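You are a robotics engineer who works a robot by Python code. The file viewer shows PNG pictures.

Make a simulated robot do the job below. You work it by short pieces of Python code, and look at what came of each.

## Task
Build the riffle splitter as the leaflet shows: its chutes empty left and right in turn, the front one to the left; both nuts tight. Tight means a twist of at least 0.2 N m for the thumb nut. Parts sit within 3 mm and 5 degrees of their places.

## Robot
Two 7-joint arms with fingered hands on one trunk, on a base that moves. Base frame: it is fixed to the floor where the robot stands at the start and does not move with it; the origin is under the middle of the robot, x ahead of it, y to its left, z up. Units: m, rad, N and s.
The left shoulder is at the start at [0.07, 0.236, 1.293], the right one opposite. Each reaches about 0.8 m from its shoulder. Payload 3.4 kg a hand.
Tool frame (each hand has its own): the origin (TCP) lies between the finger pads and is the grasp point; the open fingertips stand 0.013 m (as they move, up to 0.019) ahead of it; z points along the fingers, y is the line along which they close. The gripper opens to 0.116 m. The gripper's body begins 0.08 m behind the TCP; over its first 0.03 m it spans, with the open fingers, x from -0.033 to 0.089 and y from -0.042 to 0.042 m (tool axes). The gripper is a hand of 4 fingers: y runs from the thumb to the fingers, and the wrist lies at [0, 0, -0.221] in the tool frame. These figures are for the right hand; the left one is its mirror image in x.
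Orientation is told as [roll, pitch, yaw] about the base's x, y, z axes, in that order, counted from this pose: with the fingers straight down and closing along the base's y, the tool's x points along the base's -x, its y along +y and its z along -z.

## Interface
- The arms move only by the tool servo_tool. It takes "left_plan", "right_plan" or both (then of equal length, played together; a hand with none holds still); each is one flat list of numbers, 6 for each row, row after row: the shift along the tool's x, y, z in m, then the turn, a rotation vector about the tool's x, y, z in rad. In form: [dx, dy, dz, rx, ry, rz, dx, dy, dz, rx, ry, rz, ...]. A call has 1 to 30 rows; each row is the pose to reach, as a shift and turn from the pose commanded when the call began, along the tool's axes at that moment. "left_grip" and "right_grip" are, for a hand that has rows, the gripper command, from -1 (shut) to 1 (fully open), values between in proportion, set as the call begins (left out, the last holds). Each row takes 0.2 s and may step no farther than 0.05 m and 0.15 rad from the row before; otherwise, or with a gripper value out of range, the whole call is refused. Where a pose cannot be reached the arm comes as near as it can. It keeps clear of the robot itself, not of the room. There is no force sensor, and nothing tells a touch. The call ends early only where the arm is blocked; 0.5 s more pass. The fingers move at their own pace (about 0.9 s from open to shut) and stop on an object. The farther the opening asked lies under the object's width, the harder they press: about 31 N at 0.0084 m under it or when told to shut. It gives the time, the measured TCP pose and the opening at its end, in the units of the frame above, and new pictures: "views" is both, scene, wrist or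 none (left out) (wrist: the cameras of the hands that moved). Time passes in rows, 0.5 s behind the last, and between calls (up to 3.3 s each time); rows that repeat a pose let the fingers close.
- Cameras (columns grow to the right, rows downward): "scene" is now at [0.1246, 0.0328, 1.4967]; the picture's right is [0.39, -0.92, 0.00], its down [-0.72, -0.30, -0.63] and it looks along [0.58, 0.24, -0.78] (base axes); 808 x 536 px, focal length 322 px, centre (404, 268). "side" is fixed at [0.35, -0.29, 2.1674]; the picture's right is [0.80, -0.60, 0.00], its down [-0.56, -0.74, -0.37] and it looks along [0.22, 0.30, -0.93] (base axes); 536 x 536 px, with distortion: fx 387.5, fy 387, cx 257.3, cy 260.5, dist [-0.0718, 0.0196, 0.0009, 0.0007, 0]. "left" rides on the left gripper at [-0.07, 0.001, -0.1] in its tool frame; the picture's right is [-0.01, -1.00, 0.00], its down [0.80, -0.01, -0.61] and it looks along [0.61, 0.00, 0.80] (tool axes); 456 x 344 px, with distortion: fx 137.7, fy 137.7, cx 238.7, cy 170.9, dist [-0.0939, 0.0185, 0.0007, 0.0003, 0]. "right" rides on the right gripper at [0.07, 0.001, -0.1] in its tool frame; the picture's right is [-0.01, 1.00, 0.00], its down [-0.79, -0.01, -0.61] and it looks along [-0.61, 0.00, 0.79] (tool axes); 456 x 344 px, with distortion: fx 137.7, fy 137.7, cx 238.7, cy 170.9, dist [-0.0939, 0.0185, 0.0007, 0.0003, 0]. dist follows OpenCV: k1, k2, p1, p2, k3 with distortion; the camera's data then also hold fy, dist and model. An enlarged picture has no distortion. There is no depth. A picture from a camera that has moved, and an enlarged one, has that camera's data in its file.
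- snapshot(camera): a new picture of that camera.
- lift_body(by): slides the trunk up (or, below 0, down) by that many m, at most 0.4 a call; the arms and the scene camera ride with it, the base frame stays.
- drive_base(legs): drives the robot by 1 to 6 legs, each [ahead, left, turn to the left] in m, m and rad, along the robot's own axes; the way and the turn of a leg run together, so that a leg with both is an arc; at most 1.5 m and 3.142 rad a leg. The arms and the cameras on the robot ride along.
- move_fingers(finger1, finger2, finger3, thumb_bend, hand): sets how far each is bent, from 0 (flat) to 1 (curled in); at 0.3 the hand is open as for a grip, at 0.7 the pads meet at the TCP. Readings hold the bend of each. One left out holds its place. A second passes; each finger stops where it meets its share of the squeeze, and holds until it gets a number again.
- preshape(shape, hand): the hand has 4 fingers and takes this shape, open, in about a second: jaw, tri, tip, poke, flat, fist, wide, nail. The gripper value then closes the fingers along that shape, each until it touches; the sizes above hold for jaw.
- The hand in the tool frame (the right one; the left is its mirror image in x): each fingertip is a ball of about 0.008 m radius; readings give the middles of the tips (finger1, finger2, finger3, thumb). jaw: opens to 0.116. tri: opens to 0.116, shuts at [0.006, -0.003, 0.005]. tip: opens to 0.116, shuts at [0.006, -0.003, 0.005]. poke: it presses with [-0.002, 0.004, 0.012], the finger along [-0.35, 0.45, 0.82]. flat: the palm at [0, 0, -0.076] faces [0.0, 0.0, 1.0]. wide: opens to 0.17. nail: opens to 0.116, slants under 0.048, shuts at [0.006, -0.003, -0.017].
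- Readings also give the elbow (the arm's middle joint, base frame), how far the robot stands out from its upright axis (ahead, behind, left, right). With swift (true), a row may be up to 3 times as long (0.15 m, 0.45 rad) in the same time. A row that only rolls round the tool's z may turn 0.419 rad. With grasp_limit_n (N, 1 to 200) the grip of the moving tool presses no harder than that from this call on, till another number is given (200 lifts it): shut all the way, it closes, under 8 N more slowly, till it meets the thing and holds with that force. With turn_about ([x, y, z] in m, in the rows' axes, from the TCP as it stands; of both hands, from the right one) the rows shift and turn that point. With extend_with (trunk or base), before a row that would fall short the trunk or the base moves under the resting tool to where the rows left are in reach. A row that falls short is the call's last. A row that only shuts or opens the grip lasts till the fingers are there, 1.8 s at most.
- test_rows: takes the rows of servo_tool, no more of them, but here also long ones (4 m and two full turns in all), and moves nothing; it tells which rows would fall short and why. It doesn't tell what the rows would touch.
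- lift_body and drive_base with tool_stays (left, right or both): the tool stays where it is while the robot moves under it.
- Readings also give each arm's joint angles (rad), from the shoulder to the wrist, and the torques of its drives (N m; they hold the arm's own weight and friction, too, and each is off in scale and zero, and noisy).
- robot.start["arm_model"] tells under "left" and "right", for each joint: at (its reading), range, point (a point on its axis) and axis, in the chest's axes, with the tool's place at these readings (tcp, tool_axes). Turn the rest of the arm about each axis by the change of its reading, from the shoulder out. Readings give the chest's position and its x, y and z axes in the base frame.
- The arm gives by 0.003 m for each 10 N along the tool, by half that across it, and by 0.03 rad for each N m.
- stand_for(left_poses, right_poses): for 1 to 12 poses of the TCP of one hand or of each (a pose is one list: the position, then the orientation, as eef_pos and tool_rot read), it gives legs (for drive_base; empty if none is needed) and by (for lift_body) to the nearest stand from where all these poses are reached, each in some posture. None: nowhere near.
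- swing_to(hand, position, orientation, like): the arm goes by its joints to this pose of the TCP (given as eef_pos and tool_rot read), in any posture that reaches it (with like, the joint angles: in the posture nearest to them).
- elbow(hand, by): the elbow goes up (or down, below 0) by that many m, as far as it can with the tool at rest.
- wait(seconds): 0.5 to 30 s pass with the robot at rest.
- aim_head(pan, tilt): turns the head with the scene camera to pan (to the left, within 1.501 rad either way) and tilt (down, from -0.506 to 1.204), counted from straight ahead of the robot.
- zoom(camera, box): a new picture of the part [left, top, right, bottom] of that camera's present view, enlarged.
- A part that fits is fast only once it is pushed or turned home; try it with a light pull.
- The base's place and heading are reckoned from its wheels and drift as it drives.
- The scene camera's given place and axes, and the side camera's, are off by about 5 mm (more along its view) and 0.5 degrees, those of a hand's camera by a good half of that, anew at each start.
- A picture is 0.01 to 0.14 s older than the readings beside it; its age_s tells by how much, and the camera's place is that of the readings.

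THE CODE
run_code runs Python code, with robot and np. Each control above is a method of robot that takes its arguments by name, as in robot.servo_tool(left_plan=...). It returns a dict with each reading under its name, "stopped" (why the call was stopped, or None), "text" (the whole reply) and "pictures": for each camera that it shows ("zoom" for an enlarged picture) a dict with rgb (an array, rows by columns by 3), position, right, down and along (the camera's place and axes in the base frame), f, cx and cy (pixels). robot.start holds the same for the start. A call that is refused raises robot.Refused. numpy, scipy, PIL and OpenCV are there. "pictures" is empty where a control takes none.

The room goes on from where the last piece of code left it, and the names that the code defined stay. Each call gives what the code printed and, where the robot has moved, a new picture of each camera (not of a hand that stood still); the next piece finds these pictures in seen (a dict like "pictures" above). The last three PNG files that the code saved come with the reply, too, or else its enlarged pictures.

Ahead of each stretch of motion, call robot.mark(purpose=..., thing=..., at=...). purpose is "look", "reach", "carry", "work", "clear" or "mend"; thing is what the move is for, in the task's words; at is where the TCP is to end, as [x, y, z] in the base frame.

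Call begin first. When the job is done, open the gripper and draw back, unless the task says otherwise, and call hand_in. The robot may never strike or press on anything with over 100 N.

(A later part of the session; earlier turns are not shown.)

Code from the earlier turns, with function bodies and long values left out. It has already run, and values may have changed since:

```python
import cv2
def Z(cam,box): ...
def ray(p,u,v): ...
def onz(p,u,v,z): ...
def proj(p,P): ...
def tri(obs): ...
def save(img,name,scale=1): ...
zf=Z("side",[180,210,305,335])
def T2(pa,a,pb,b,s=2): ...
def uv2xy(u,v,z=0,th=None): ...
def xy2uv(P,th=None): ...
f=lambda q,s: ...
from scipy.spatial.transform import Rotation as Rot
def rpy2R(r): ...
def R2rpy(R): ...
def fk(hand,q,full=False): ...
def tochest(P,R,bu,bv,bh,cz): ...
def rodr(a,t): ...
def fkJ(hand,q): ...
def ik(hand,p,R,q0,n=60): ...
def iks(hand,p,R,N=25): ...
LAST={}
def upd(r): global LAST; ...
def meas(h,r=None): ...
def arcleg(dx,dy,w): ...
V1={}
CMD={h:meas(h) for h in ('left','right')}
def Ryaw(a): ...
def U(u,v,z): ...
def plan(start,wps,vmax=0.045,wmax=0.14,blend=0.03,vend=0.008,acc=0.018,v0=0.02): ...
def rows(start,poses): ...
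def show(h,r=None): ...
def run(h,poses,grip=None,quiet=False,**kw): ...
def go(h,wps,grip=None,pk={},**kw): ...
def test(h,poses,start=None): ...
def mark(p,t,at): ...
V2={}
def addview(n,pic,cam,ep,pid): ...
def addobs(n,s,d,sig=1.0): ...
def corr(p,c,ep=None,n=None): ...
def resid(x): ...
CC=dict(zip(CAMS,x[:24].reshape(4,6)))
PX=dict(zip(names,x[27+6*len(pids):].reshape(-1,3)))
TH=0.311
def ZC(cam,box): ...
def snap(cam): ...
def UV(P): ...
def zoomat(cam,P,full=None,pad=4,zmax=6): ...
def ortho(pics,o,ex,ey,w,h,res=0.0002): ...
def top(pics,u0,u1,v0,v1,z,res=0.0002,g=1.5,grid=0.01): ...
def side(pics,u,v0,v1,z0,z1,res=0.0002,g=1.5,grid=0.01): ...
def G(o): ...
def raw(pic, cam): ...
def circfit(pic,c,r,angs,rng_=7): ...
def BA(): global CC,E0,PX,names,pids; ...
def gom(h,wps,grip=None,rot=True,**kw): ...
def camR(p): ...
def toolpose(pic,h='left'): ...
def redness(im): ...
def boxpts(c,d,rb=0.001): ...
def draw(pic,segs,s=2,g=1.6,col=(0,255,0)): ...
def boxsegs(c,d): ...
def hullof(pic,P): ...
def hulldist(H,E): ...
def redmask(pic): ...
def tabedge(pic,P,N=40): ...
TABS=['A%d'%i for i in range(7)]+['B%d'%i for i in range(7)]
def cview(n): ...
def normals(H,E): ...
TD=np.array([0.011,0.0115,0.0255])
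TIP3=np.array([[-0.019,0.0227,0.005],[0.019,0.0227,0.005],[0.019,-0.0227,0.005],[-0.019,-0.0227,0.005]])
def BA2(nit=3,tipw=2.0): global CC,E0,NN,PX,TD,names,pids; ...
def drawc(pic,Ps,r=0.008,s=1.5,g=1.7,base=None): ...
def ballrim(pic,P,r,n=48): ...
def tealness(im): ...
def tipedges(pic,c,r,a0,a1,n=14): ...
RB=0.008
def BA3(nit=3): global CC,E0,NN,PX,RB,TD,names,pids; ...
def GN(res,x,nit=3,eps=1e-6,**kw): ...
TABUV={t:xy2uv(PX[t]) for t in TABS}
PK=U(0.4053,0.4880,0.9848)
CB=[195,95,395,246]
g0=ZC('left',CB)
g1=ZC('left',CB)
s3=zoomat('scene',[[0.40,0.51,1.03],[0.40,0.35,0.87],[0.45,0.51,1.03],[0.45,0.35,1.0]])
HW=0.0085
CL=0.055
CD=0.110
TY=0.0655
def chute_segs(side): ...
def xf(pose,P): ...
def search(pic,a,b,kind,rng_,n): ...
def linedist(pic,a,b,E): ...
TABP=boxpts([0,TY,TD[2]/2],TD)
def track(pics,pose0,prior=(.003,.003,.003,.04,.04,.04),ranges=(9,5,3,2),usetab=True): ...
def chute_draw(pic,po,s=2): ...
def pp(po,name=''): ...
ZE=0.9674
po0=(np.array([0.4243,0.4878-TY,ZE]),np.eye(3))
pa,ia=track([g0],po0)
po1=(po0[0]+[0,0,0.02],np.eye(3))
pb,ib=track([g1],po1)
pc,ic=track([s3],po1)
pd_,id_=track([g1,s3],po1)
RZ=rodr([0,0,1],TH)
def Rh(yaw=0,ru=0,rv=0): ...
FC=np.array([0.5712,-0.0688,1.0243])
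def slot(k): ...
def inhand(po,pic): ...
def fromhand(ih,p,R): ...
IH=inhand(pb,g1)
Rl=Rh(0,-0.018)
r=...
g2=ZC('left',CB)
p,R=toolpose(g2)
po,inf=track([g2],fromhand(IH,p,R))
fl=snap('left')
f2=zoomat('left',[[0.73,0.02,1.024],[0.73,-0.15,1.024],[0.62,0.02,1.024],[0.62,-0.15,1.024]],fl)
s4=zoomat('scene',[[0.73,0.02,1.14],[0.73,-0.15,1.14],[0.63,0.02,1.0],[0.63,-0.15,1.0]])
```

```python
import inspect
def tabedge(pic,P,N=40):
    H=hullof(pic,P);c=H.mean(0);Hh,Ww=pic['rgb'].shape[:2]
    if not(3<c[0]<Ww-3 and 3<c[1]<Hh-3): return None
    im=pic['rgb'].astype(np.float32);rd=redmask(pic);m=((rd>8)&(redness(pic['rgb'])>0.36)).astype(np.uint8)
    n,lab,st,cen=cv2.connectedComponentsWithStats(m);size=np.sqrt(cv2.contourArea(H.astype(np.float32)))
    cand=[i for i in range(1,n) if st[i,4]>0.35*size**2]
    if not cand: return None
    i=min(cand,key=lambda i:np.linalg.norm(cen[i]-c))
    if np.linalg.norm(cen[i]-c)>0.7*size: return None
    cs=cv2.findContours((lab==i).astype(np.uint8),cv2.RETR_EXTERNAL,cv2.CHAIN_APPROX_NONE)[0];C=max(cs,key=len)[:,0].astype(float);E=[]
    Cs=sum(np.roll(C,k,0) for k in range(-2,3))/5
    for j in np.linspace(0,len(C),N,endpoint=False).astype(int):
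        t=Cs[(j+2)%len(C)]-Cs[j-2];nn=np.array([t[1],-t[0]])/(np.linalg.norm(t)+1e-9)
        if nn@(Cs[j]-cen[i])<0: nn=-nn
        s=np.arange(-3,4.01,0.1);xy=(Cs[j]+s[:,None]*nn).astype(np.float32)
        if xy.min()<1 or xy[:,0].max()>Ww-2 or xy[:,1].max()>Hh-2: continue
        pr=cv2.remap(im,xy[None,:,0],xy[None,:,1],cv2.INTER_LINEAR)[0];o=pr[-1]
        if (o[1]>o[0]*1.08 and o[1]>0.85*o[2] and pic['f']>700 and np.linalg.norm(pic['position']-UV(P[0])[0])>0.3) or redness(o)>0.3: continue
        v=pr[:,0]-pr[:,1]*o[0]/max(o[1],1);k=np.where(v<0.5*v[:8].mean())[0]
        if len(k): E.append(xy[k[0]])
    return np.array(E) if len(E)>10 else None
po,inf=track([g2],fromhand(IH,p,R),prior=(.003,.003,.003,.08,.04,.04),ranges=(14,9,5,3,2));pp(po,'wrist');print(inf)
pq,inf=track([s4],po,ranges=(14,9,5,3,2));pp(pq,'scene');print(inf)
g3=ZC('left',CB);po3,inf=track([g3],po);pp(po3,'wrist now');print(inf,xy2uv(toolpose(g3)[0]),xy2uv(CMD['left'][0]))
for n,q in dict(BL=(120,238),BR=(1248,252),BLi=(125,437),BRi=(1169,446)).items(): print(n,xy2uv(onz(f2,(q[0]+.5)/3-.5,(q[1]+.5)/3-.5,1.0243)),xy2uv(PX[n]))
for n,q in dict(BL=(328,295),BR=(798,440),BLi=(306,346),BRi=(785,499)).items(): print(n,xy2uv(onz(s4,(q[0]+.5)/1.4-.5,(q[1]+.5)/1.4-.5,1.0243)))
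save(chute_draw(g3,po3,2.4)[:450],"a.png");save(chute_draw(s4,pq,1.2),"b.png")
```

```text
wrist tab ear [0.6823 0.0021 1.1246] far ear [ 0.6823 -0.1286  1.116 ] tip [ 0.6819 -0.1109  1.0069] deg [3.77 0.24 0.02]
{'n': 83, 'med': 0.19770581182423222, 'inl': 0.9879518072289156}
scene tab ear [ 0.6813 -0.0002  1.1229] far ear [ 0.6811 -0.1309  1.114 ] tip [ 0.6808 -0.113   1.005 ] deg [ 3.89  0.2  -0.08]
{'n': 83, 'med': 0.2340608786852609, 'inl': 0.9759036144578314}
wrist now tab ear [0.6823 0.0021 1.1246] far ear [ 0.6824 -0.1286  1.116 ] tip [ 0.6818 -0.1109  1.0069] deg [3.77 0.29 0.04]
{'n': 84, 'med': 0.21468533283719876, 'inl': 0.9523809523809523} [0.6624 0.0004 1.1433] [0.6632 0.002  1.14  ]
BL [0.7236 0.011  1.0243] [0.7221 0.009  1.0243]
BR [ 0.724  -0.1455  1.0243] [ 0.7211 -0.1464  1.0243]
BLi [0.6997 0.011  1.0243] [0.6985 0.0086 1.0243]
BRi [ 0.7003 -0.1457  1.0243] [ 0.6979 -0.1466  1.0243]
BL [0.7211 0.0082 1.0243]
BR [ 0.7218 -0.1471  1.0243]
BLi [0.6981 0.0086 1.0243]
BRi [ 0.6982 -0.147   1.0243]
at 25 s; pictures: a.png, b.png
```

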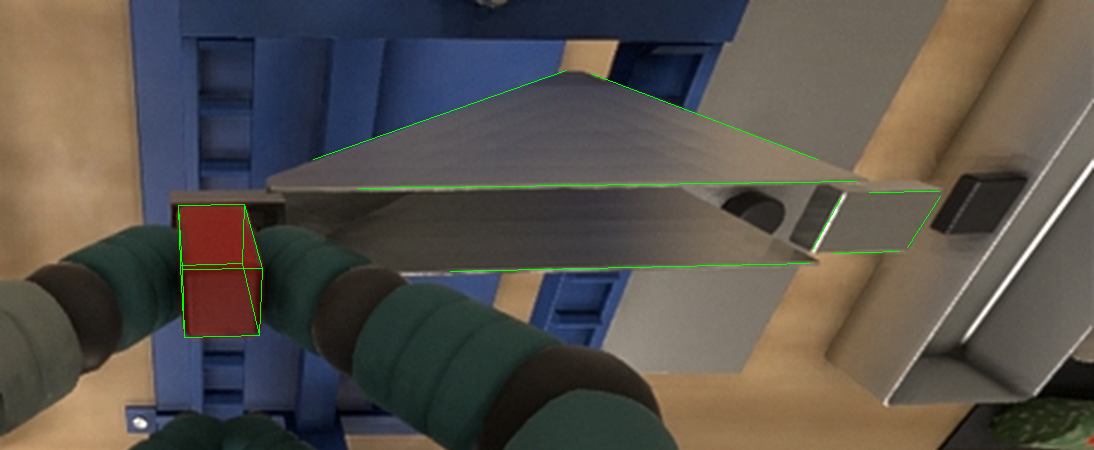

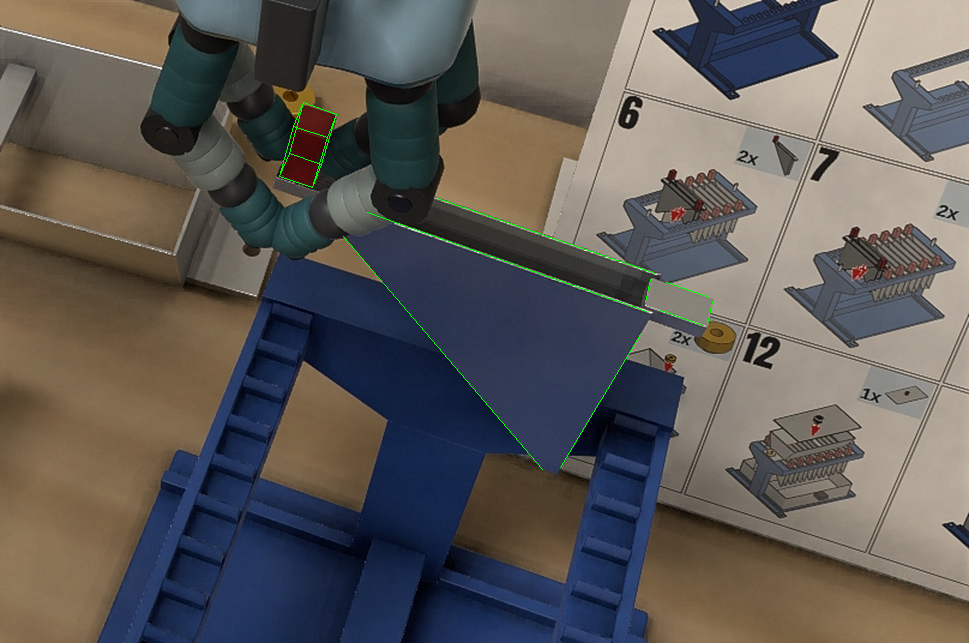

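```python
FD=dict(hw=0.0777,ui=0.127,uo=0.1507,zl=-0.0038,li=0.0737,ri=0.0567,zs=-0.008)
def frame_segs(D=None,ribs=False):
    D=D or FD;S=[]
    for s in (1,-1):
        S+=[((s*D['ui'],-0.072,0),(s*D['ui'],0.072,0)),((s*D['uo'],-0.075,0),(s*D['uo'],-0.008,0)),((s*D['uo'],0.008,0),(s*D['uo'],0.075,0))]
        for t in (1,-1):
            S+=[((s*0.129,t*D['hw'],0),(s*0.149,t*D['hw'],0))]
            S+=[((s*0.002,t*D['hw'],D['zl']),(s*0.12,t*D['hw'],D['zl'])),((s*0.002,t*D['li'],D['zl']),(s*0.12,t*D['li'],D['zl']))]
    return [(np.array(a)+FC,np.array(b)+FC) for a,b in S]
def isblue(c): return (c[...,2]>1.55*c[...,0]+2)&(c[...,2]>1.3*c[...,1])
def fsearch(pic,a,b,rg):
    E=search(pic,a,b,'blue',rg,max(2,int(np.linalg.norm(a-b)/0.008)))
    if E is None: return None
    q=proj(pic,UV([a,b]));d=q[1]-q[0];nn=np.array([-d[1],d[0]])/np.linalg.norm(d);im=pic['_f']
    sm=lambda X:cv2.remap(im,X[None,:,0].astype(np.float32),X[None,:,1].astype(np.float32),cv2.INTER_LINEAR)[0]
    ok=isblue(sm(E+3*nn))|isblue(sm(E-3*nn))
    return E[ok] if ok.any() else None
def shiftpic(pic,n):
    q=corr(pic,np.zeros(6),None,n);return q
def register(pics,ranges=(7,4,2.5),prior=(.0012,.0012,.0012,.002,.002,.002),n0=None,extra=()):
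    """one pose correction for pictures taken from the same place"""
    x=np.zeros(6) if n0 is None else np.array(n0,float);segs=frame_segs()+list(extra)
    for rg in ranges:
        M=[]
        for i,pic in enumerate(pics):
            q=shiftpic(pic,x)
            for a,b in segs:
                if min(((UV([a,b])-q['position'])@q['along']))<0.02: continue
                E=fsearch(q,a,b,rg)
                if E is not None: M.append((i,a,b,E))
        def res(x):
            Q=[shiftpic(p,x) for p in pics]
            return np.concatenate([linedist(Q[i],a,b,E)/0.8 for i,a,b,E in M]+[x/np.array(prior)])
        s=GN(res,x,2);x=s.x
    return x,dict(n=len(s.fun)-6,inl=round(float((np.abs(s.fun[:-6])<1.5).mean()),2))
# fit the frame's sizes on all the good views
groups=[[corr(raw(f2,'left'),CC['left'])],[s4],[corr(V2['sf'],CC['scene'])],[corr(zf,CC['side'])],[corr(V1['rf1'],CC['right']),corr(V1['rf2'],CC['right'])]]
keys=['hw','ui','uo','zl','li'];xg=np.r_[[FD[k] for k in keys],np.zeros(30)]
xg[5:11]=np.r_[RZ@[-.0018,-.0017,0],0,0,0]
for rg in (4,3,2):
    D=dict(FD,**dict(zip(keys,xg)));M=[]
    for gi,g in enumerate(groups):
        for pi,pic in enumerate(g):
            q=shiftpic(pic,xg[5+6*gi:11+6*gi])
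            for si,(a,b) in enumerate(frame_segs(D)):
                E=fsearch(q,a,b,rg)
                if E is not None: M.append((gi,pi,si,E))
    def res(x):
        S=frame_segs(dict(FD,**dict(zip(keys,x))));Q=[[shiftpic(p,x[5+6*gi:11+6*gi]) for p in g] for gi,g in enumerate(groups)]
        return np.concatenate([linedist(Q[gi][pi],*S[si],E)/0.8 for gi,pi,si,E in M]+[x[5:]/np.tile([.001]*3+[.002]*3,5)])
    s=GN(res,xg,2);xg=s.x
print(dict(zip(keys,xg.round(4))),(xg[5:].reshape(5,6)*1000).round(1),(np.abs(s.fun)<1.5).mean())
FD.update(zip(keys,xg))
save(draw(shiftpic(groups[0][0],xg[5:11]),frame_segs(),2.6),"a.png")
```

```text
{'hw': np.float64(0.0779), 'ui': np.float64(0.1274), 'uo': np.float64(0.1513), 'zl': np.float64(-0.0034), 'li': np.float64(0.0735)} [[-0.6 -2.4 -1.6 -0.2  0.3 -2.1]
 [ 0.4  0.2 -0.7  0.  -0.6  1.3]
 [-0.2  0.   0.4 -0.1 -0.3  0.2]
 [ 0.1 -0.3  0.3 -0.1 -0.  -1.7]
 [ 0.2 -0.2  0.5 -1.1  2.1  1.3]] 0.9765840220385675
at 25 s; pictures: a.png
```

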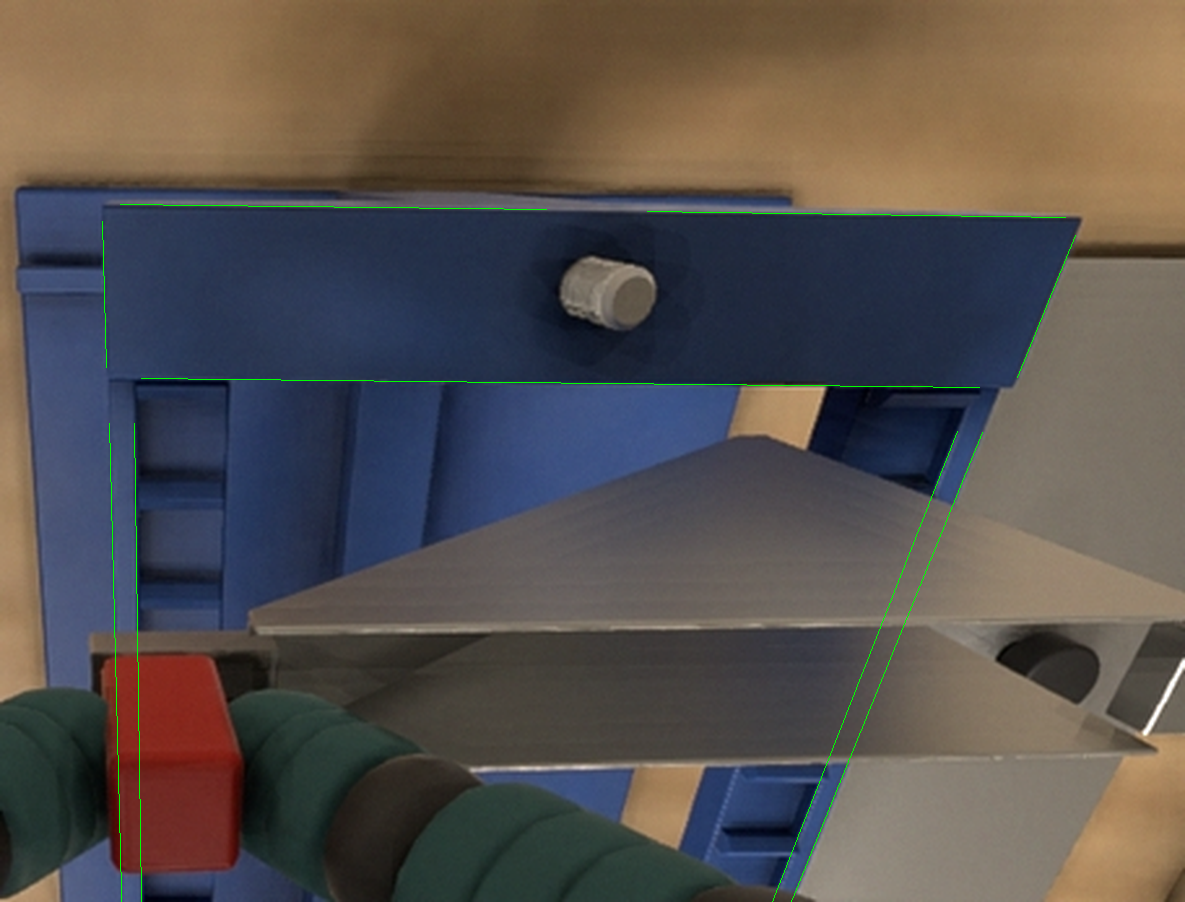

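```python
def tp_(po): return xf(po,[0,TY,0])[0]
def look_held(guess=None,verbose=True,big=False):
    fl=snap('left');p,R=toolpose(fl);po=guess or fromhand(IH,p,R)
    sg=1 if po[1][1,1]>0 else -1
    wc=zoomat('left',xf(po,[[0.01,0.08,0.026],[-0.01,0.08,0.026],[0.01,-0.075,0],[-0.01,-0.075,0],[0.01,-CL,-CD]]),fl,pad=10)
    u=po[0][0];wf=zoomat('left',[[min(u+0.075,0.73),0.015,1.024],[min(u+0.075,0.73),-0.15,1.024],[max(u-0.07,0.415),0.015,1.024],[max(u-0.07,0.415),-0.15,1.024]],fl)
    xw,iw=register([wf],prior=(.0015,.0015,.0012,.002,.002,.002),n0=BIASW)
    fs=snap('scene')
    sc=zoomat('scene',xf(po,[[0.01,0.08,0.026],[-0.01,0.08,0.026],[0.01,-0.075,0],[-0.01,-0.075,0],[0.01,-CL,-CD]]),fs,pad=8)
    sfr=zoomat('scene',[[0.725,0.015,1.024],[0.725,-0.15,1.024],[0.415,0.015,1.024],[0.415,-0.15,1.024]],fs)
    xs,is_=register([sfr],prior=(.0006,.0006,.0006,.0015,.0015,.0015))
    wq=shiftpic(wc,xw);sq=shiftpic(sc,xs);p,R=toolpose(wq)
    if guess is None: po=fromhand(IH,p,R)
    pw,i1=track([wq],po,prior=(.002,.002,.002,.08,.04,.04),ranges=(14,9,5,3,2))
    pj,i2=track([wq,sq],pw,ranges=(5,3,2))
    if verbose:
        print('reg',(xw*1000).round(1),iw,(xs*1000).round(1),is_);pp(pw,'wrist');pp(pj,'joint');print(i1['n'],round(i1['inl'],2),i2['n'],round(i2['inl'],2))
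    global LK;LK=dict(wq=wq,sq=sq,pw=pw,pj=pj,xw=xw,wf=shiftpic(wf,xw),sfr=shiftpic(sfr,xs),ok=i1['inl']>0.75 and i1['n']>45 and iw['inl']>0.5)
    return pj
def lkimg(name="a.png"):
    a=chute_draw(LK['wq'],LK['pj'],1.6);b=chute_draw(LK['sq'],LK['pj'],a.shape[0]/536);save(np.hstack([a,b[:a.shape[0]]]) if a.shape[0]==b.shape[0] else np.hstack([a[:b.shape[0]],b[:a.shape[0]]]),name)
def cpose(k,du=0,dv=0,dz=0,droop=0):
    sg=1 if k%2==0 else -1
    R=Rot.from_rotvec([sg*np.radians(droop),0,0]).as_matrix()@(np.eye(3) if sg>0 else np.diag([-1.,-1,1]))
    t=np.array([slot(k)+du,FC[1]+sg*TY+dv,FC[2]+dz]);return (t-R@[0,TY,0],R)
def hand_for(po,pt,h='left'):
    D=RZ@pt[1]@po[1].T@RZ.T;p,R=CMD[h];return (RZ@pt[0]+D@(p-RZ@po[0]),D@R)
BIASW=np.array([-.0006,-.0024,-.0016,0,0,-.002])
po=look_held(po3);IH=inhand(LK['pw'],LK['wq'])
mark("carry","first chute",U(slot(0)-0.019,-0.0033,1.042))
go('left',[(*hand_for(po,cpose(0,-0.004,0.003,0.035,0)),0.02),(*hand_for(po,cpose(0,-0.001,0.0005,0.013,-0.5)),0.01)],pk=dict(v0=0.008,vend=0.005,blend=0.02))
po=look_held();lkimg()
```

```text
reg [-0.7 -2.4 -1.5  0.   0.2 -1.9] {'n': 57, 'inl': 0.98} [-0.2 -0.   0.   0.  -0.4  0.7] {'n': 169, 'inl': 0.99}
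wrist tab ear [0.6808 0.0001 1.1229] far ear [ 0.6807 -0.1306  1.1144] tip [ 0.6802 -0.113   1.0054] deg [ 3.71  0.23 -0.05]
joint tab ear [0.681  0.     1.1234] far ear [ 0.6807 -0.1307  1.1147] tip [ 0.6804 -0.1129  1.0056] deg [ 3.8   0.18 -0.13]
81 0.96 164 0.96
left t 26.4 uvz [0.6673 0.001  1.0554] rot [-0.088 -0.003 -0.001] err mm [-2.   0.7  1.7] rerr [ 0.005  0.002 -0.003] open 0.0054 q [ 1.31  0.53 -1.54  1.54 -1.75  1.38 -0.56] chestz 1.381
reg [-1.1 -2.9 -1.   0.1  0.2 -0.8] {'n': 65, 'inl': 0.97} [-0.2 -0.   0.1  0.  -0.4  0.9] {'n': 158, 'inl': 0.99}
wrist tab ear [ 0.687  -0.0012  1.038 ] far ear [ 0.6871 -0.1322  1.0379] tip [ 0.6817 -0.1217  0.9281] deg [0.04 2.82 0.08]
joint tab ear [ 0.6873 -0.0012  1.0383] far ear [ 0.6871 -0.1322  1.0381] tip [ 0.6861 -0.1216  0.9282] deg [ 0.07  0.55 -0.08]
93 0.74 151 0.87
at 26 s; pictures: scene, left, side, a.png
```

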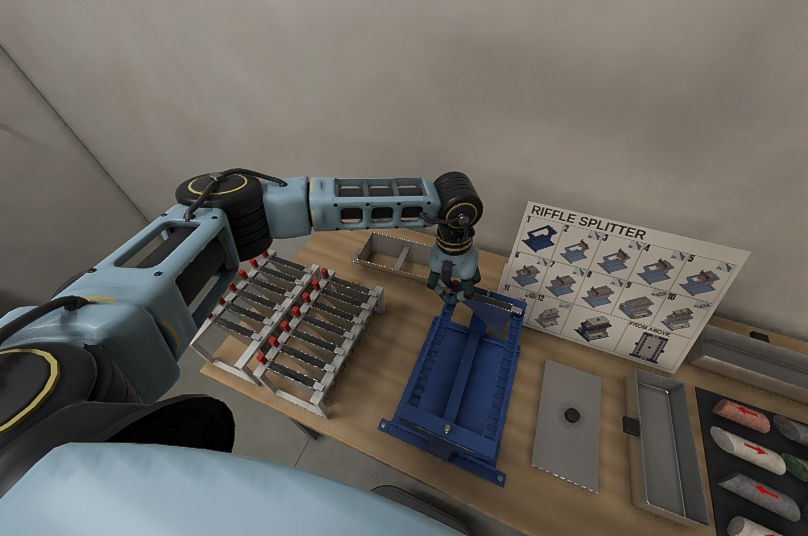

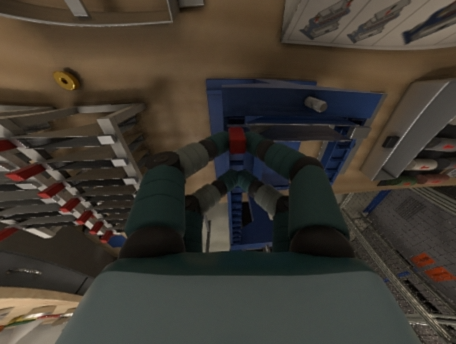

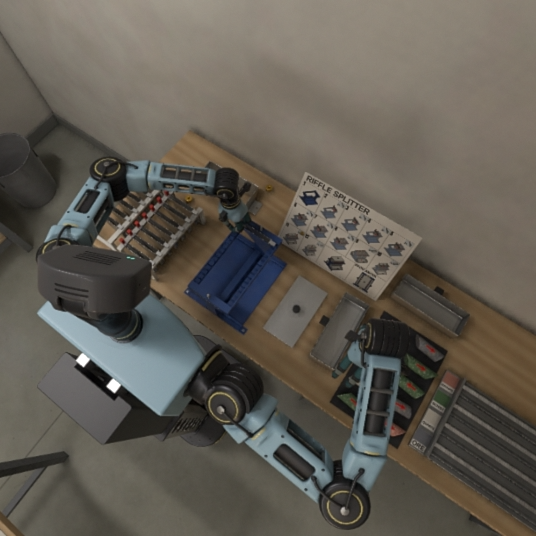

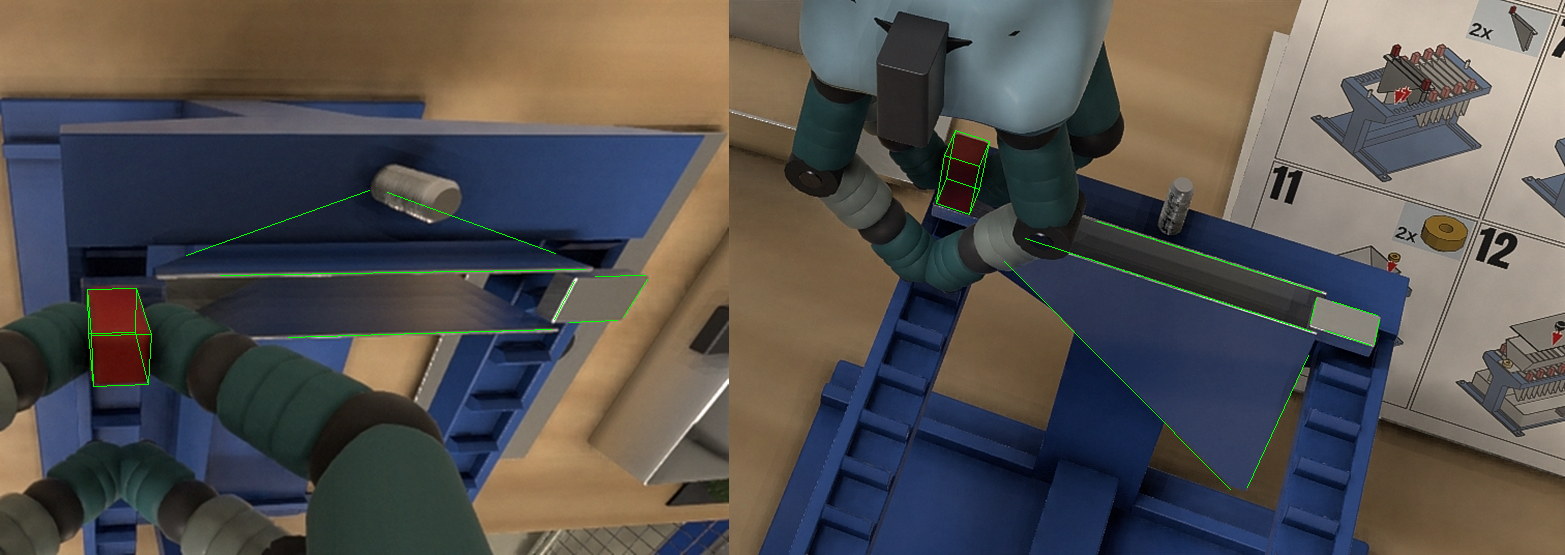

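```python
_cs=chute_segs
def track(pics,pose0,prior=(.003,.003,.003,.04,.04,.04),ranges=(9,5,3,2),usetab=True):
    piv=np.array([0,TY,0.012]);x=np.zeros(6)
    def P(x):
        R=Rot.from_rotvec(x[3:]).as_matrix()@pose0[1];return (pose0[0]+pose0[1]@piv+x[:3]-R@piv,R)
    for rg in ranges:
        po=P(x);M=[];TB=[]
        for pic in pics:
            cam=xy2uv(pic['position']);side=1 if (po[1].T@(cam-po[0]))[0]>0 else -1
            for j,(a,b,kind) in enumerate(chute_segs(side)):
                A,B=xf(po,[a,b])
                if j in(2,3) and po[0][1]<0.1 and cam[0]>po[0][0] and po[0][2]<1.125:
                    if po[0][2]<1.07: continue
                    t=np.clip((A[2]-1.03)/(A[2]-B[2]),0.05,1);b=np.array(a)+t*(np.array(b)-a);B=xf(po,b)[0]
                E=search(pic,A,B,kind,rg,12 if np.linalg.norm(A-B)>0.03 else 3)
                if E is not None: M.append((pic,a,b,E))
            E=tabedge(pic,xf(po,TABP),40) if usetab else None
            if E is not None: TB.append((pic,E,normals(hullof(pic,xf(po,TABP)),E)))
        def res(x):
            po=P(x);out=[linedist(pic,*xf(po,[a,b]),E)/0.6 for pic,a,b,E in M]
            out+=[((E*nr).sum(1)-(nr@proj(pic,UV(xf(po,TABP))).T).max(1))/0.6 for pic,E,nr in TB]
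            return np.concatenate(out+[x/np.array(prior)])
        s=GN(res,x,2);x=s.x
    return P(x),dict(n=len(s.fun)-6,med=float(np.median(np.abs(s.fun[:-6]))*0.6),inl=float((np.abs(s.fun[:-6])<2).mean()))
po=look_held(po);IH=inhand(po,LK['wq'])
go('left',[(*hand_for(po,cpose(0,0,0,0.008,-0.2)),0.006),(*hand_for(po,cpose(0,0,0,-0.003,-0.2)),0.005)],pk=dict(v0=0.004,vend=0.003,blend=0.004))
po=look_held();lkimg()
```

```text
reg [-1.  -2.9 -0.9  0.1  0.3 -1.6] {'n': 65, 'inl': 0.97} [-0.2 -0.   0.1  0.  -0.4  0.9] {'n': 158, 'inl': 0.98}
wrist tab ear [ 0.6875 -0.0014  1.0377] far ear [ 0.6868 -0.1324  1.0379] tip [ 0.6884 -0.1221  0.9279] deg [-0.11 -0.82 -0.29]
joint tab ear [ 0.6875 -0.0013  1.0382] far ear [ 0.6871 -0.1323  1.0382] tip [ 0.6873 -0.1218  0.9282] deg [-0.01 -0.11 -0.19]
76 0.93 156 0.88
left t 27.6 uvz [ 0.6678 -0.001   1.0428] rot [-0.096 -0.009  0.009] err mm [-2.2  0.7  6. ] rerr [ 0.003 -0.007  0.003] open 0.0051 q [ 1.28  0.52 -1.55  1.52 -1.78  1.35 -0.55] chestz 1.3816
reg [ 0.  -1.9 -1.3 -0.4 -0.3 -1.4] {'n': 73, 'inl': 0.99} [-0.5 -0.2  0.2  0.3 -1.3  0.7] {'n': 170, 'inl': 0.93}
wrist tab ear [ 0.6877 -0.0038  1.0234] far ear [ 0.689  -0.1348  1.0252] tip [ 0.6916 -0.1258  0.9151] deg [-0.81 -1.42  0.57]
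joint tab ear [ 0.6882 -0.0034  1.0246] far ear [ 0.6885 -0.1344  1.024 ] tip [ 0.6896 -0.1233  0.9141] deg [ 0.27 -0.6   0.14]
73 0.99 161 0.93
at 28 s; pictures: scene, left, side, a.png
```

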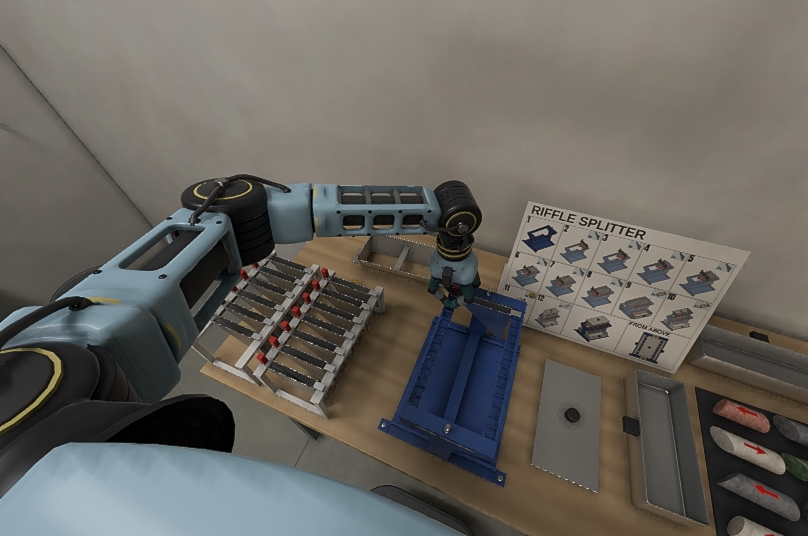

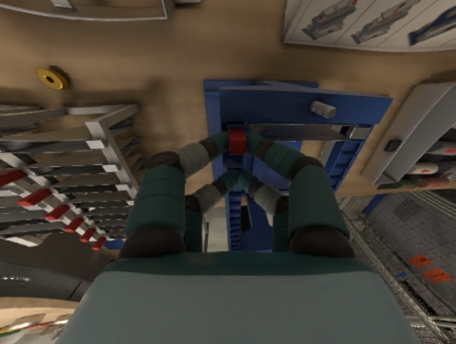

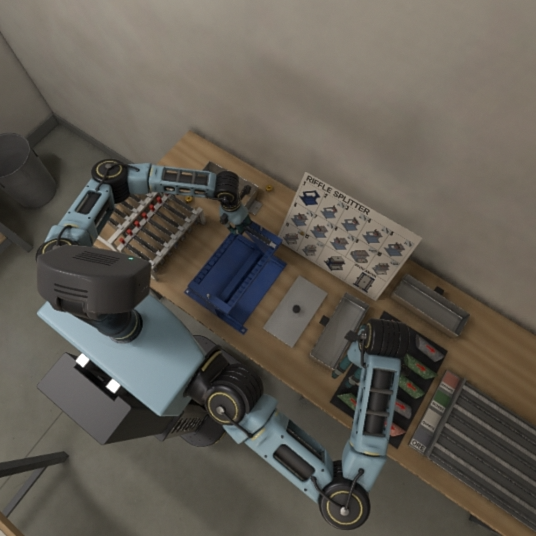

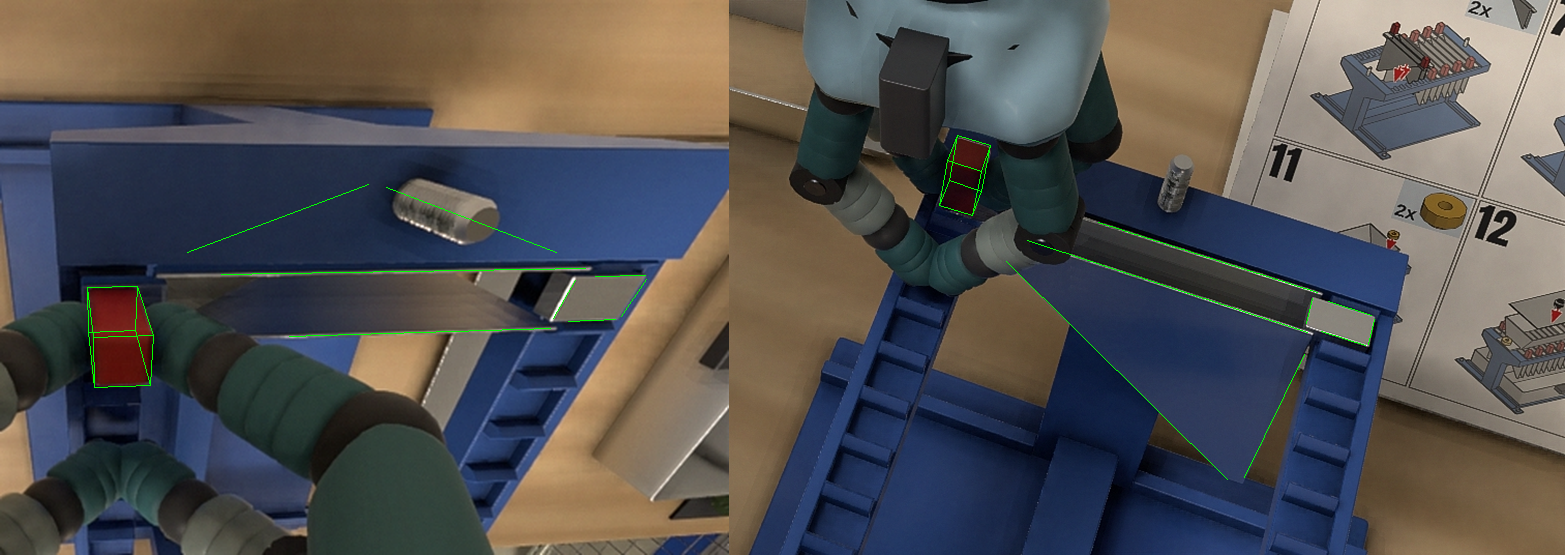

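```python
PI=np.pi-1e-3
def tabloc(pic,guess):
    c=np.array(guess,float)
    for it in range(2):
        P=boxpts(c-[0,0,TD[2]/2],TD);E=tabedge(pic,P,50);nr=normals(hullof(pic,P),E)
        s=GN(lambda x:((E*nr).sum(1)-(nr@proj(pic,UV(P+[x[0],x[1],0])).T).max(1))/0.6,[0,0],2);c[:2]+=s.x
    return c,float((np.abs(s.fun)<2.5).mean())
def pickpose(t):
    y=0 if t[0]=='A' else PI;c=TABUV[t]
    return U(c[0]+(-0.019 if t[0]=='A' else 0.019),c[1]+0.0002,0.9848)+PB[t[0]],Ryaw(y)
PB={'A':np.zeros(3),'B':np.zeros(3)}
def release_to(t,k):
    p,R=CMD['left'];c=xy2uv(p)
    mark("clear","chute %d"%k,p+[0,0,0.05])
    run('left',[(p+[0,0,0.001],R)],grip=G(0.03),quiet=True)
    P,Rp=pickpose(t);e=xy2uv(P)
    mark("reach","chute %d"%(k+1),P)
    up=U(c[0],c[1],1.092);ab=U(e[0],e[1],1.045 if t[0]=='A' else 1.05)
    w=[(up,R,0.025)]
    if t[0]=='B':
        m=U((c[0]+e[0])/2,(c[1]+e[1])/2,1.092);w+=[(m,Ryaw(np.pi/2)),(U(e[0],e[1],1.06),Rp)]
    else:
        w+=[(U(c[0]+(e[0]-c[0])*0.45,c[1]+(e[1]-c[1])*0.45,1.092),Rp),(U(e[0],e[1],1.05),Rp)]
    w+=[(P,Rp,0.02)]
    go('left',w,pk=dict(blend=0.035,v0=0.01,vend=0.005))
def check_tab(t):
    pic=ZC('left',[199,105,279,165]);p,R=toolpose(pic);c,inl=tabloc(pic,TABUV[t])
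    pin=xy2uv(p+R@[-0.019,0,0.005]);d=c-pin
    print('tab',c,'inl',round(inl,2),'pinch',pin,'off mm',(d*1000).round(1));return d,pic,c
release_to('B0',1)
d,pic,c=check_tab('B0')
p,R=toolpose(pic)
save(drawc(pic,[p+R@t for t in TIP3],RB,s=1.6,base=draw(pic,boxsegs(c-[0,0,.013],TD),1.6)),"a.png")
s5=zoomat('scene',[[0.64,0.34,1.04],[0.64,0.27,1.04],[0.71,0.34,0.96],[0.71,0.27,0.96]])
save(drawc(s5,[p+R@t for t in TIP3],RB,s=1.2,base=draw(s5,boxsegs(c-[0,0,.013],TD),1.2)),"b.png")
```

```text
left t 35.6 uvz [0.6758 0.3077 0.986 ] rot [-0.001  0.003 -3.143] err mm [-2.1  0.1  1.2] rerr [ 0.002 -0.003 -0.   ] open 0.0294 q [ 1.08  1.02 -1.41  1.32 -1.76  1.25  1.88] chestz 1.3833
tab [0.6594 0.3093 0.9935] inl 0.94 pinch [0.658  0.3094 0.9816] off mm [ 1.4 -0.1 11.9]
at 36 s; pictures: scene, left, side, a.png, b.png
```

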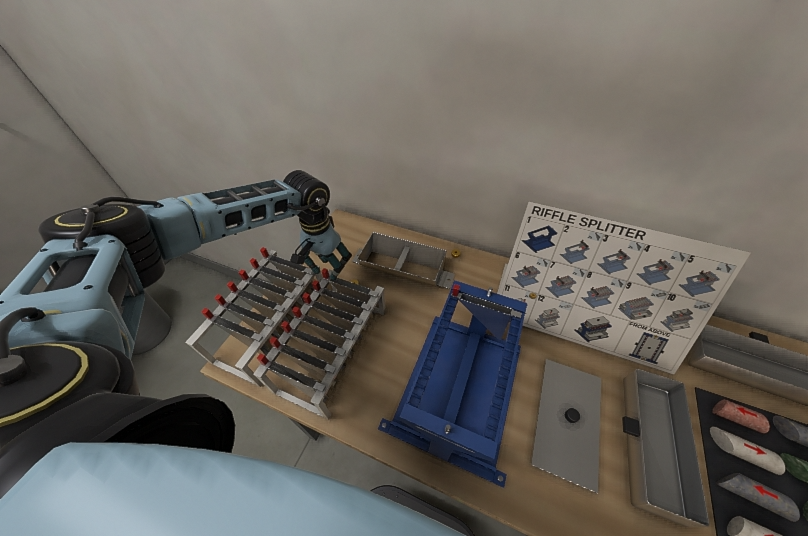

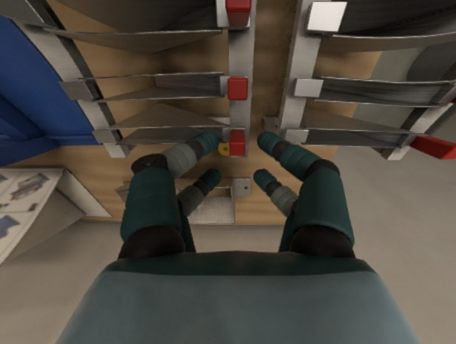

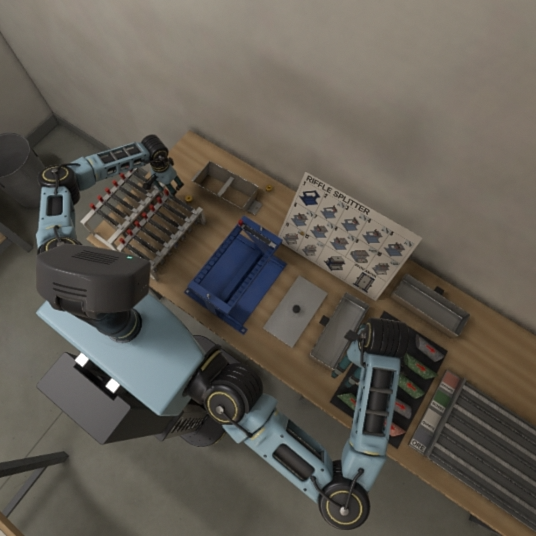

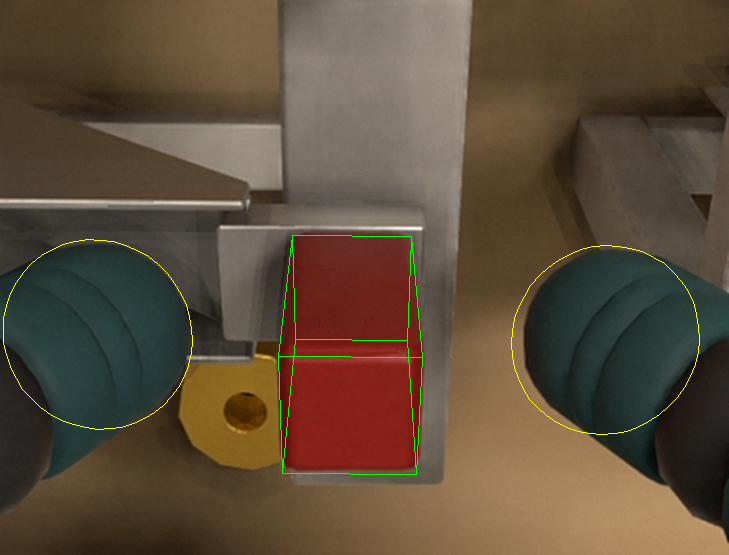

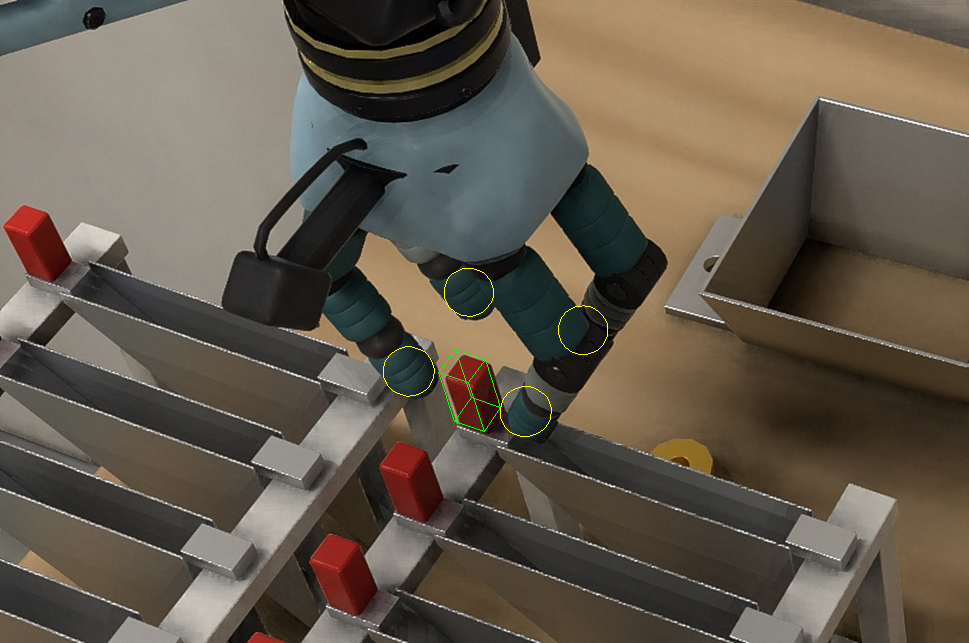

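```python
def pinch(t,d,k):
    p,R=CMD['left'];sh=RZ@np.array([d[0]*0.85,d[1]*0.5,0])
    mark("reach","chute %d"%(k+1),p+sh)
    r=run('left',[(p+sh,R)]*3,grip=-1,quiet=True);print('tips',r['left_fingertips'],r['left_opening'])
    fl=snap('left');c=TABUV[t];po=(np.array([c[0],c[1]-TY,ZE]),np.eye(3))
    wc=zoomat('left',xf(po,[[0.01,0.08,0.026],[-0.01,0.08,0.026],[0.01,-0.075,0],[-0.01,-0.075,0],[0.01,-CL,-CD],[-0.01,-CL,-CD]]),fl,pad=10)
    po,inf=track([wc],po,ranges=(14,9,5,3,2));pp(po,'gripped');print(inf)
    global IH;IH=inhand(po,wc)
    return po
def droopih(ih,deg):
    R=ih[1]@Rot.from_rotvec([np.radians(deg),0,0]).as_matrix();piv=np.array([0,TY,0.012])
    return (ih[0]+ih[1]@piv-R@piv,R)
HB=np.array([0.0005,0.0015,-0.001])   # command minus true place at the frame (table axes)
def hand_of(pt,ih):
    R=RZ@pt[1]@ih[1].T;return (RZ@(pt[0]+HB)-R@ih[0],R)
def carry(t,k,dz,du=-0.006,creep=4.5):
    global IH
    p,R=CMD['left'];c=xy2uv(p);sg=1 if k%2==0 else -1
    IH=droopih(IH,creep)
    P,Rp=hand_of(cpose(k,du,sg*0.004,dz,0.5),IH);e=xy2uv(P)
    mark("carry","chute %d"%(k+1),hand_of(cpose(k),IH)[0])
    if sg>0:
        w=[(U(c[0],c[1],1.155),R,0.035),(U(c[0]+(e[0]-c[0])*0.6,c[1]+(e[1]-c[1])*0.6,1.205),Rp)]
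    else:
        w=[(U(c[0],c[1],1.135),R,0.035),(U(c[0],c[1]-0.02,1.185),Ryaw(np.pi*0.9)),(U((c[0]+e[0])/2,(c[1]+e[1])/2,1.21),Ryaw(np.pi*0.48))]
    w+=[(U(e[0],e[1],1.205),Rp),(P,Rp,0.028)]
    pl=plan(CMD['left'],w,blend=0.03,v0=0.008,vend=0.006);print(len(pl),'rows')
    run('left',pl)
po=pinch('B0',d,1)
carry('B0',1,0.125,creep=5)
po=look_held();lkimg()
```

```text
tips [[-0.0187, 0.0134, 0.0054], [0.0193, 0.011, 0.0042], [0.0191, -0.008, 0.0051], [-0.0194, -0.0144, 0.005]] 0.0071
gripped tab ear [0.6594 0.3087 0.9688] far ear [0.6596 0.1777 0.9681] tip [0.6604 0.1888 0.8582] deg [ 0.29 -0.39  0.09]
{'n': 91, 'med': 0.2501631205666289, 'inl': 0.9560439560439561}
30 rows
left t 43.6 uvz [ 0.6427 -0.1382  1.17  ] rot [ 0.082  0.    -0.001] err mm [-1.9 -1.6  3. ] rerr [0.    0.001 0.001] open 0.005 q [ 1.51  0.01 -1.47  1.26 -1.69  1.72 -0.33] chestz 1.3866
reg [-1.4 -3.  -1.3 -0.5  0.1  0.5] {'n': 53, 'inl': 0.91} [-0.3 -0.   0.3  0.1 -0.5  0.6] {'n': 164, 'inl': 0.93}
wrist tab ear [ 0.6604 -0.1379  1.1391] far ear [ 0.6656 -0.0071  1.1438] tip [ 0.6682 -0.0138  1.0335] deg [-2.05  1.48 -2.36]
joint tab ear [ 0.6622 -0.1399  1.1438] far ear [ 0.6659 -0.009   1.1455] tip [ 0.67   -0.0182  1.0355] deg [-0.73  2.3  -1.62]
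73 0.58 106 0.61
at 44 s; pictures: scene, left, side, a.png
```

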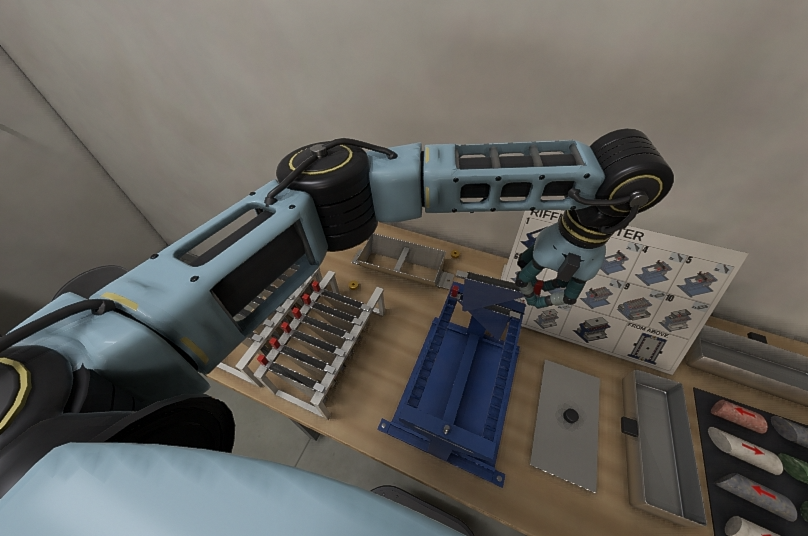

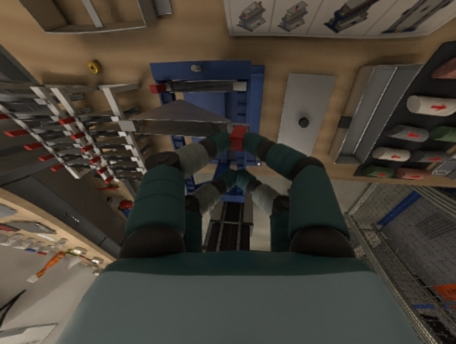

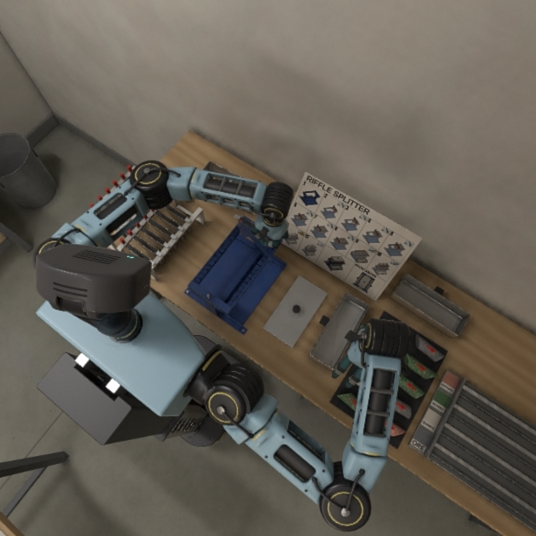

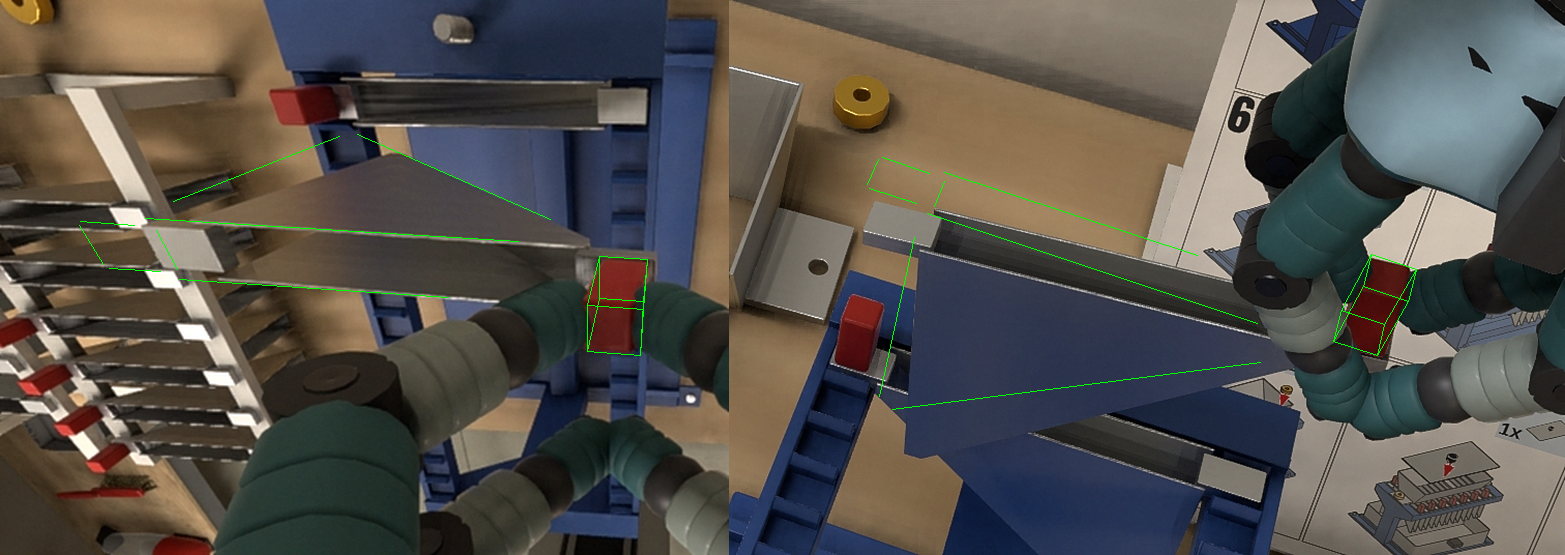

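```python
def look_held(guess=None,verbose=True,scan=(0,)):
    fl=snap('left');p,R=toolpose(fl);po=guess or fromhand(IH,p,R)
    wc=zoomat('left',xf(po,[[0.01,0.08,0.026],[-0.01,0.08,0.026],[0.01,-0.075,0],[-0.01,-0.075,0],[0.01,-CL,-CD],[-0.01,-CL,-CD]]),fl,pad=10)
    u=po[0][0];wf=zoomat('left',[[min(u+0.075,0.73),0.015,1.024],[min(u+0.075,0.73),-0.15,1.024],[max(u-0.07,0.415),0.015,1.024],[max(u-0.07,0.415),-0.15,1.024]],fl)
    xw,iw=register([wf],prior=(.0015,.0015,.0012,.002,.002,.002),n0=BIASW)
    wq=shiftpic(wc,xw);p,R=toolpose(wq);ih=IH if guess is None else inhand(guess,wq);best=None
    for dd in scan:
        pw,i1=track([wq],fromhand(droopih(ih,dd),p,R),prior=(.002,.002,.002,.05,.03,.03),ranges=(9,5,3,2));sc_=i1['n']*i1['inl']
        if best is None or sc_>best[0]: best=(sc_,pw,i1)
        if i1['inl']>0.93 and i1['n']>68: break
    _,pw,i1=best;po=pw
    fs=snap('scene')
    sc=zoomat('scene',xf(po,[[0.01,0.08,0.026],[-0.01,0.08,0.026],[0.01,-0.075,0],[-0.01,-0.075,0],[0.01,-CL,-CD]]),fs,pad=8)
    sfr=zoomat('scene',[[0.725,0.015,1.024],[0.725,-0.15,1.024],[0.415,0.015,1.024],[0.415,-0.15,1.024]],fs)
    xs,is_=register([sfr],prior=(.0006,.0006,.0006,.0015,.0015,.0015));sq=shiftpic(sc,xs)
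    pj,i2=track([wq,sq],pw,ranges=(7,5,3,2))
    if verbose:
        print('reg',(xw*1000).round(1),iw['n'],iw['inl'],(xs*1000).round(1),is_['inl'],'| fit',i1['n'],round(i1['inl'],2),i2['n'],round(i2['inl'],2));pp(pw,'wrist');pp(pj,'joint')
    global LK;LK=dict(wq=wq,sq=sq,pw=pw,pj=pj,xw=xw,wf=shiftpic(wf,xw),sfr=shiftpic(sfr,xs),ok=i1['inl']>0.8 and i1['n']>45 and iw['inl']>0.6 and i2['inl']>0.72)
    return pj
po=look_held(scan=(8,5,11,14));lkimg();print(LAST['left_fingertips'],LAST['left_bend'])
ih=inhand(po,LK['wq']);print(ih[0]+ih[1]@[0,TY,0],np.degrees(Rot.from_matrix(ih[1]).as_euler('xyz')))
```

```text
reg [-1.4 -3.  -1.4 -0.4 -0.   0.5] 56 0.89 [-0.3 -0.1  0.3  0.1 -0.6  0.8] 0.95 | fit 95 0.77 177 0.8
wrist tab ear [ 0.6613 -0.1399  1.1424] far ear [ 0.6609 -0.0094  1.1311] tip [ 0.6615 -0.0293  1.0224] deg [4.93 0.3  0.19]
joint tab ear [ 0.6617 -0.1412  1.1436] far ear [ 0.6613 -0.0107  1.1324] tip [ 0.6618 -0.0306  1.0237] deg [4.92 0.24 0.23]
[[-0.0197, 0.0119, 0.004], [0.0195, 0.0059, 0.0039], [0.0191, -0.0024, 0.0039], [-0.0187, -0.009, 0.0026]] [0.68, 0.71, 0.72, 0.67]
[-0.0191 -0.0033  0.0245] [-170.4692   -0.2324   -0.2199]
at 44 s; pictures: a.png
```

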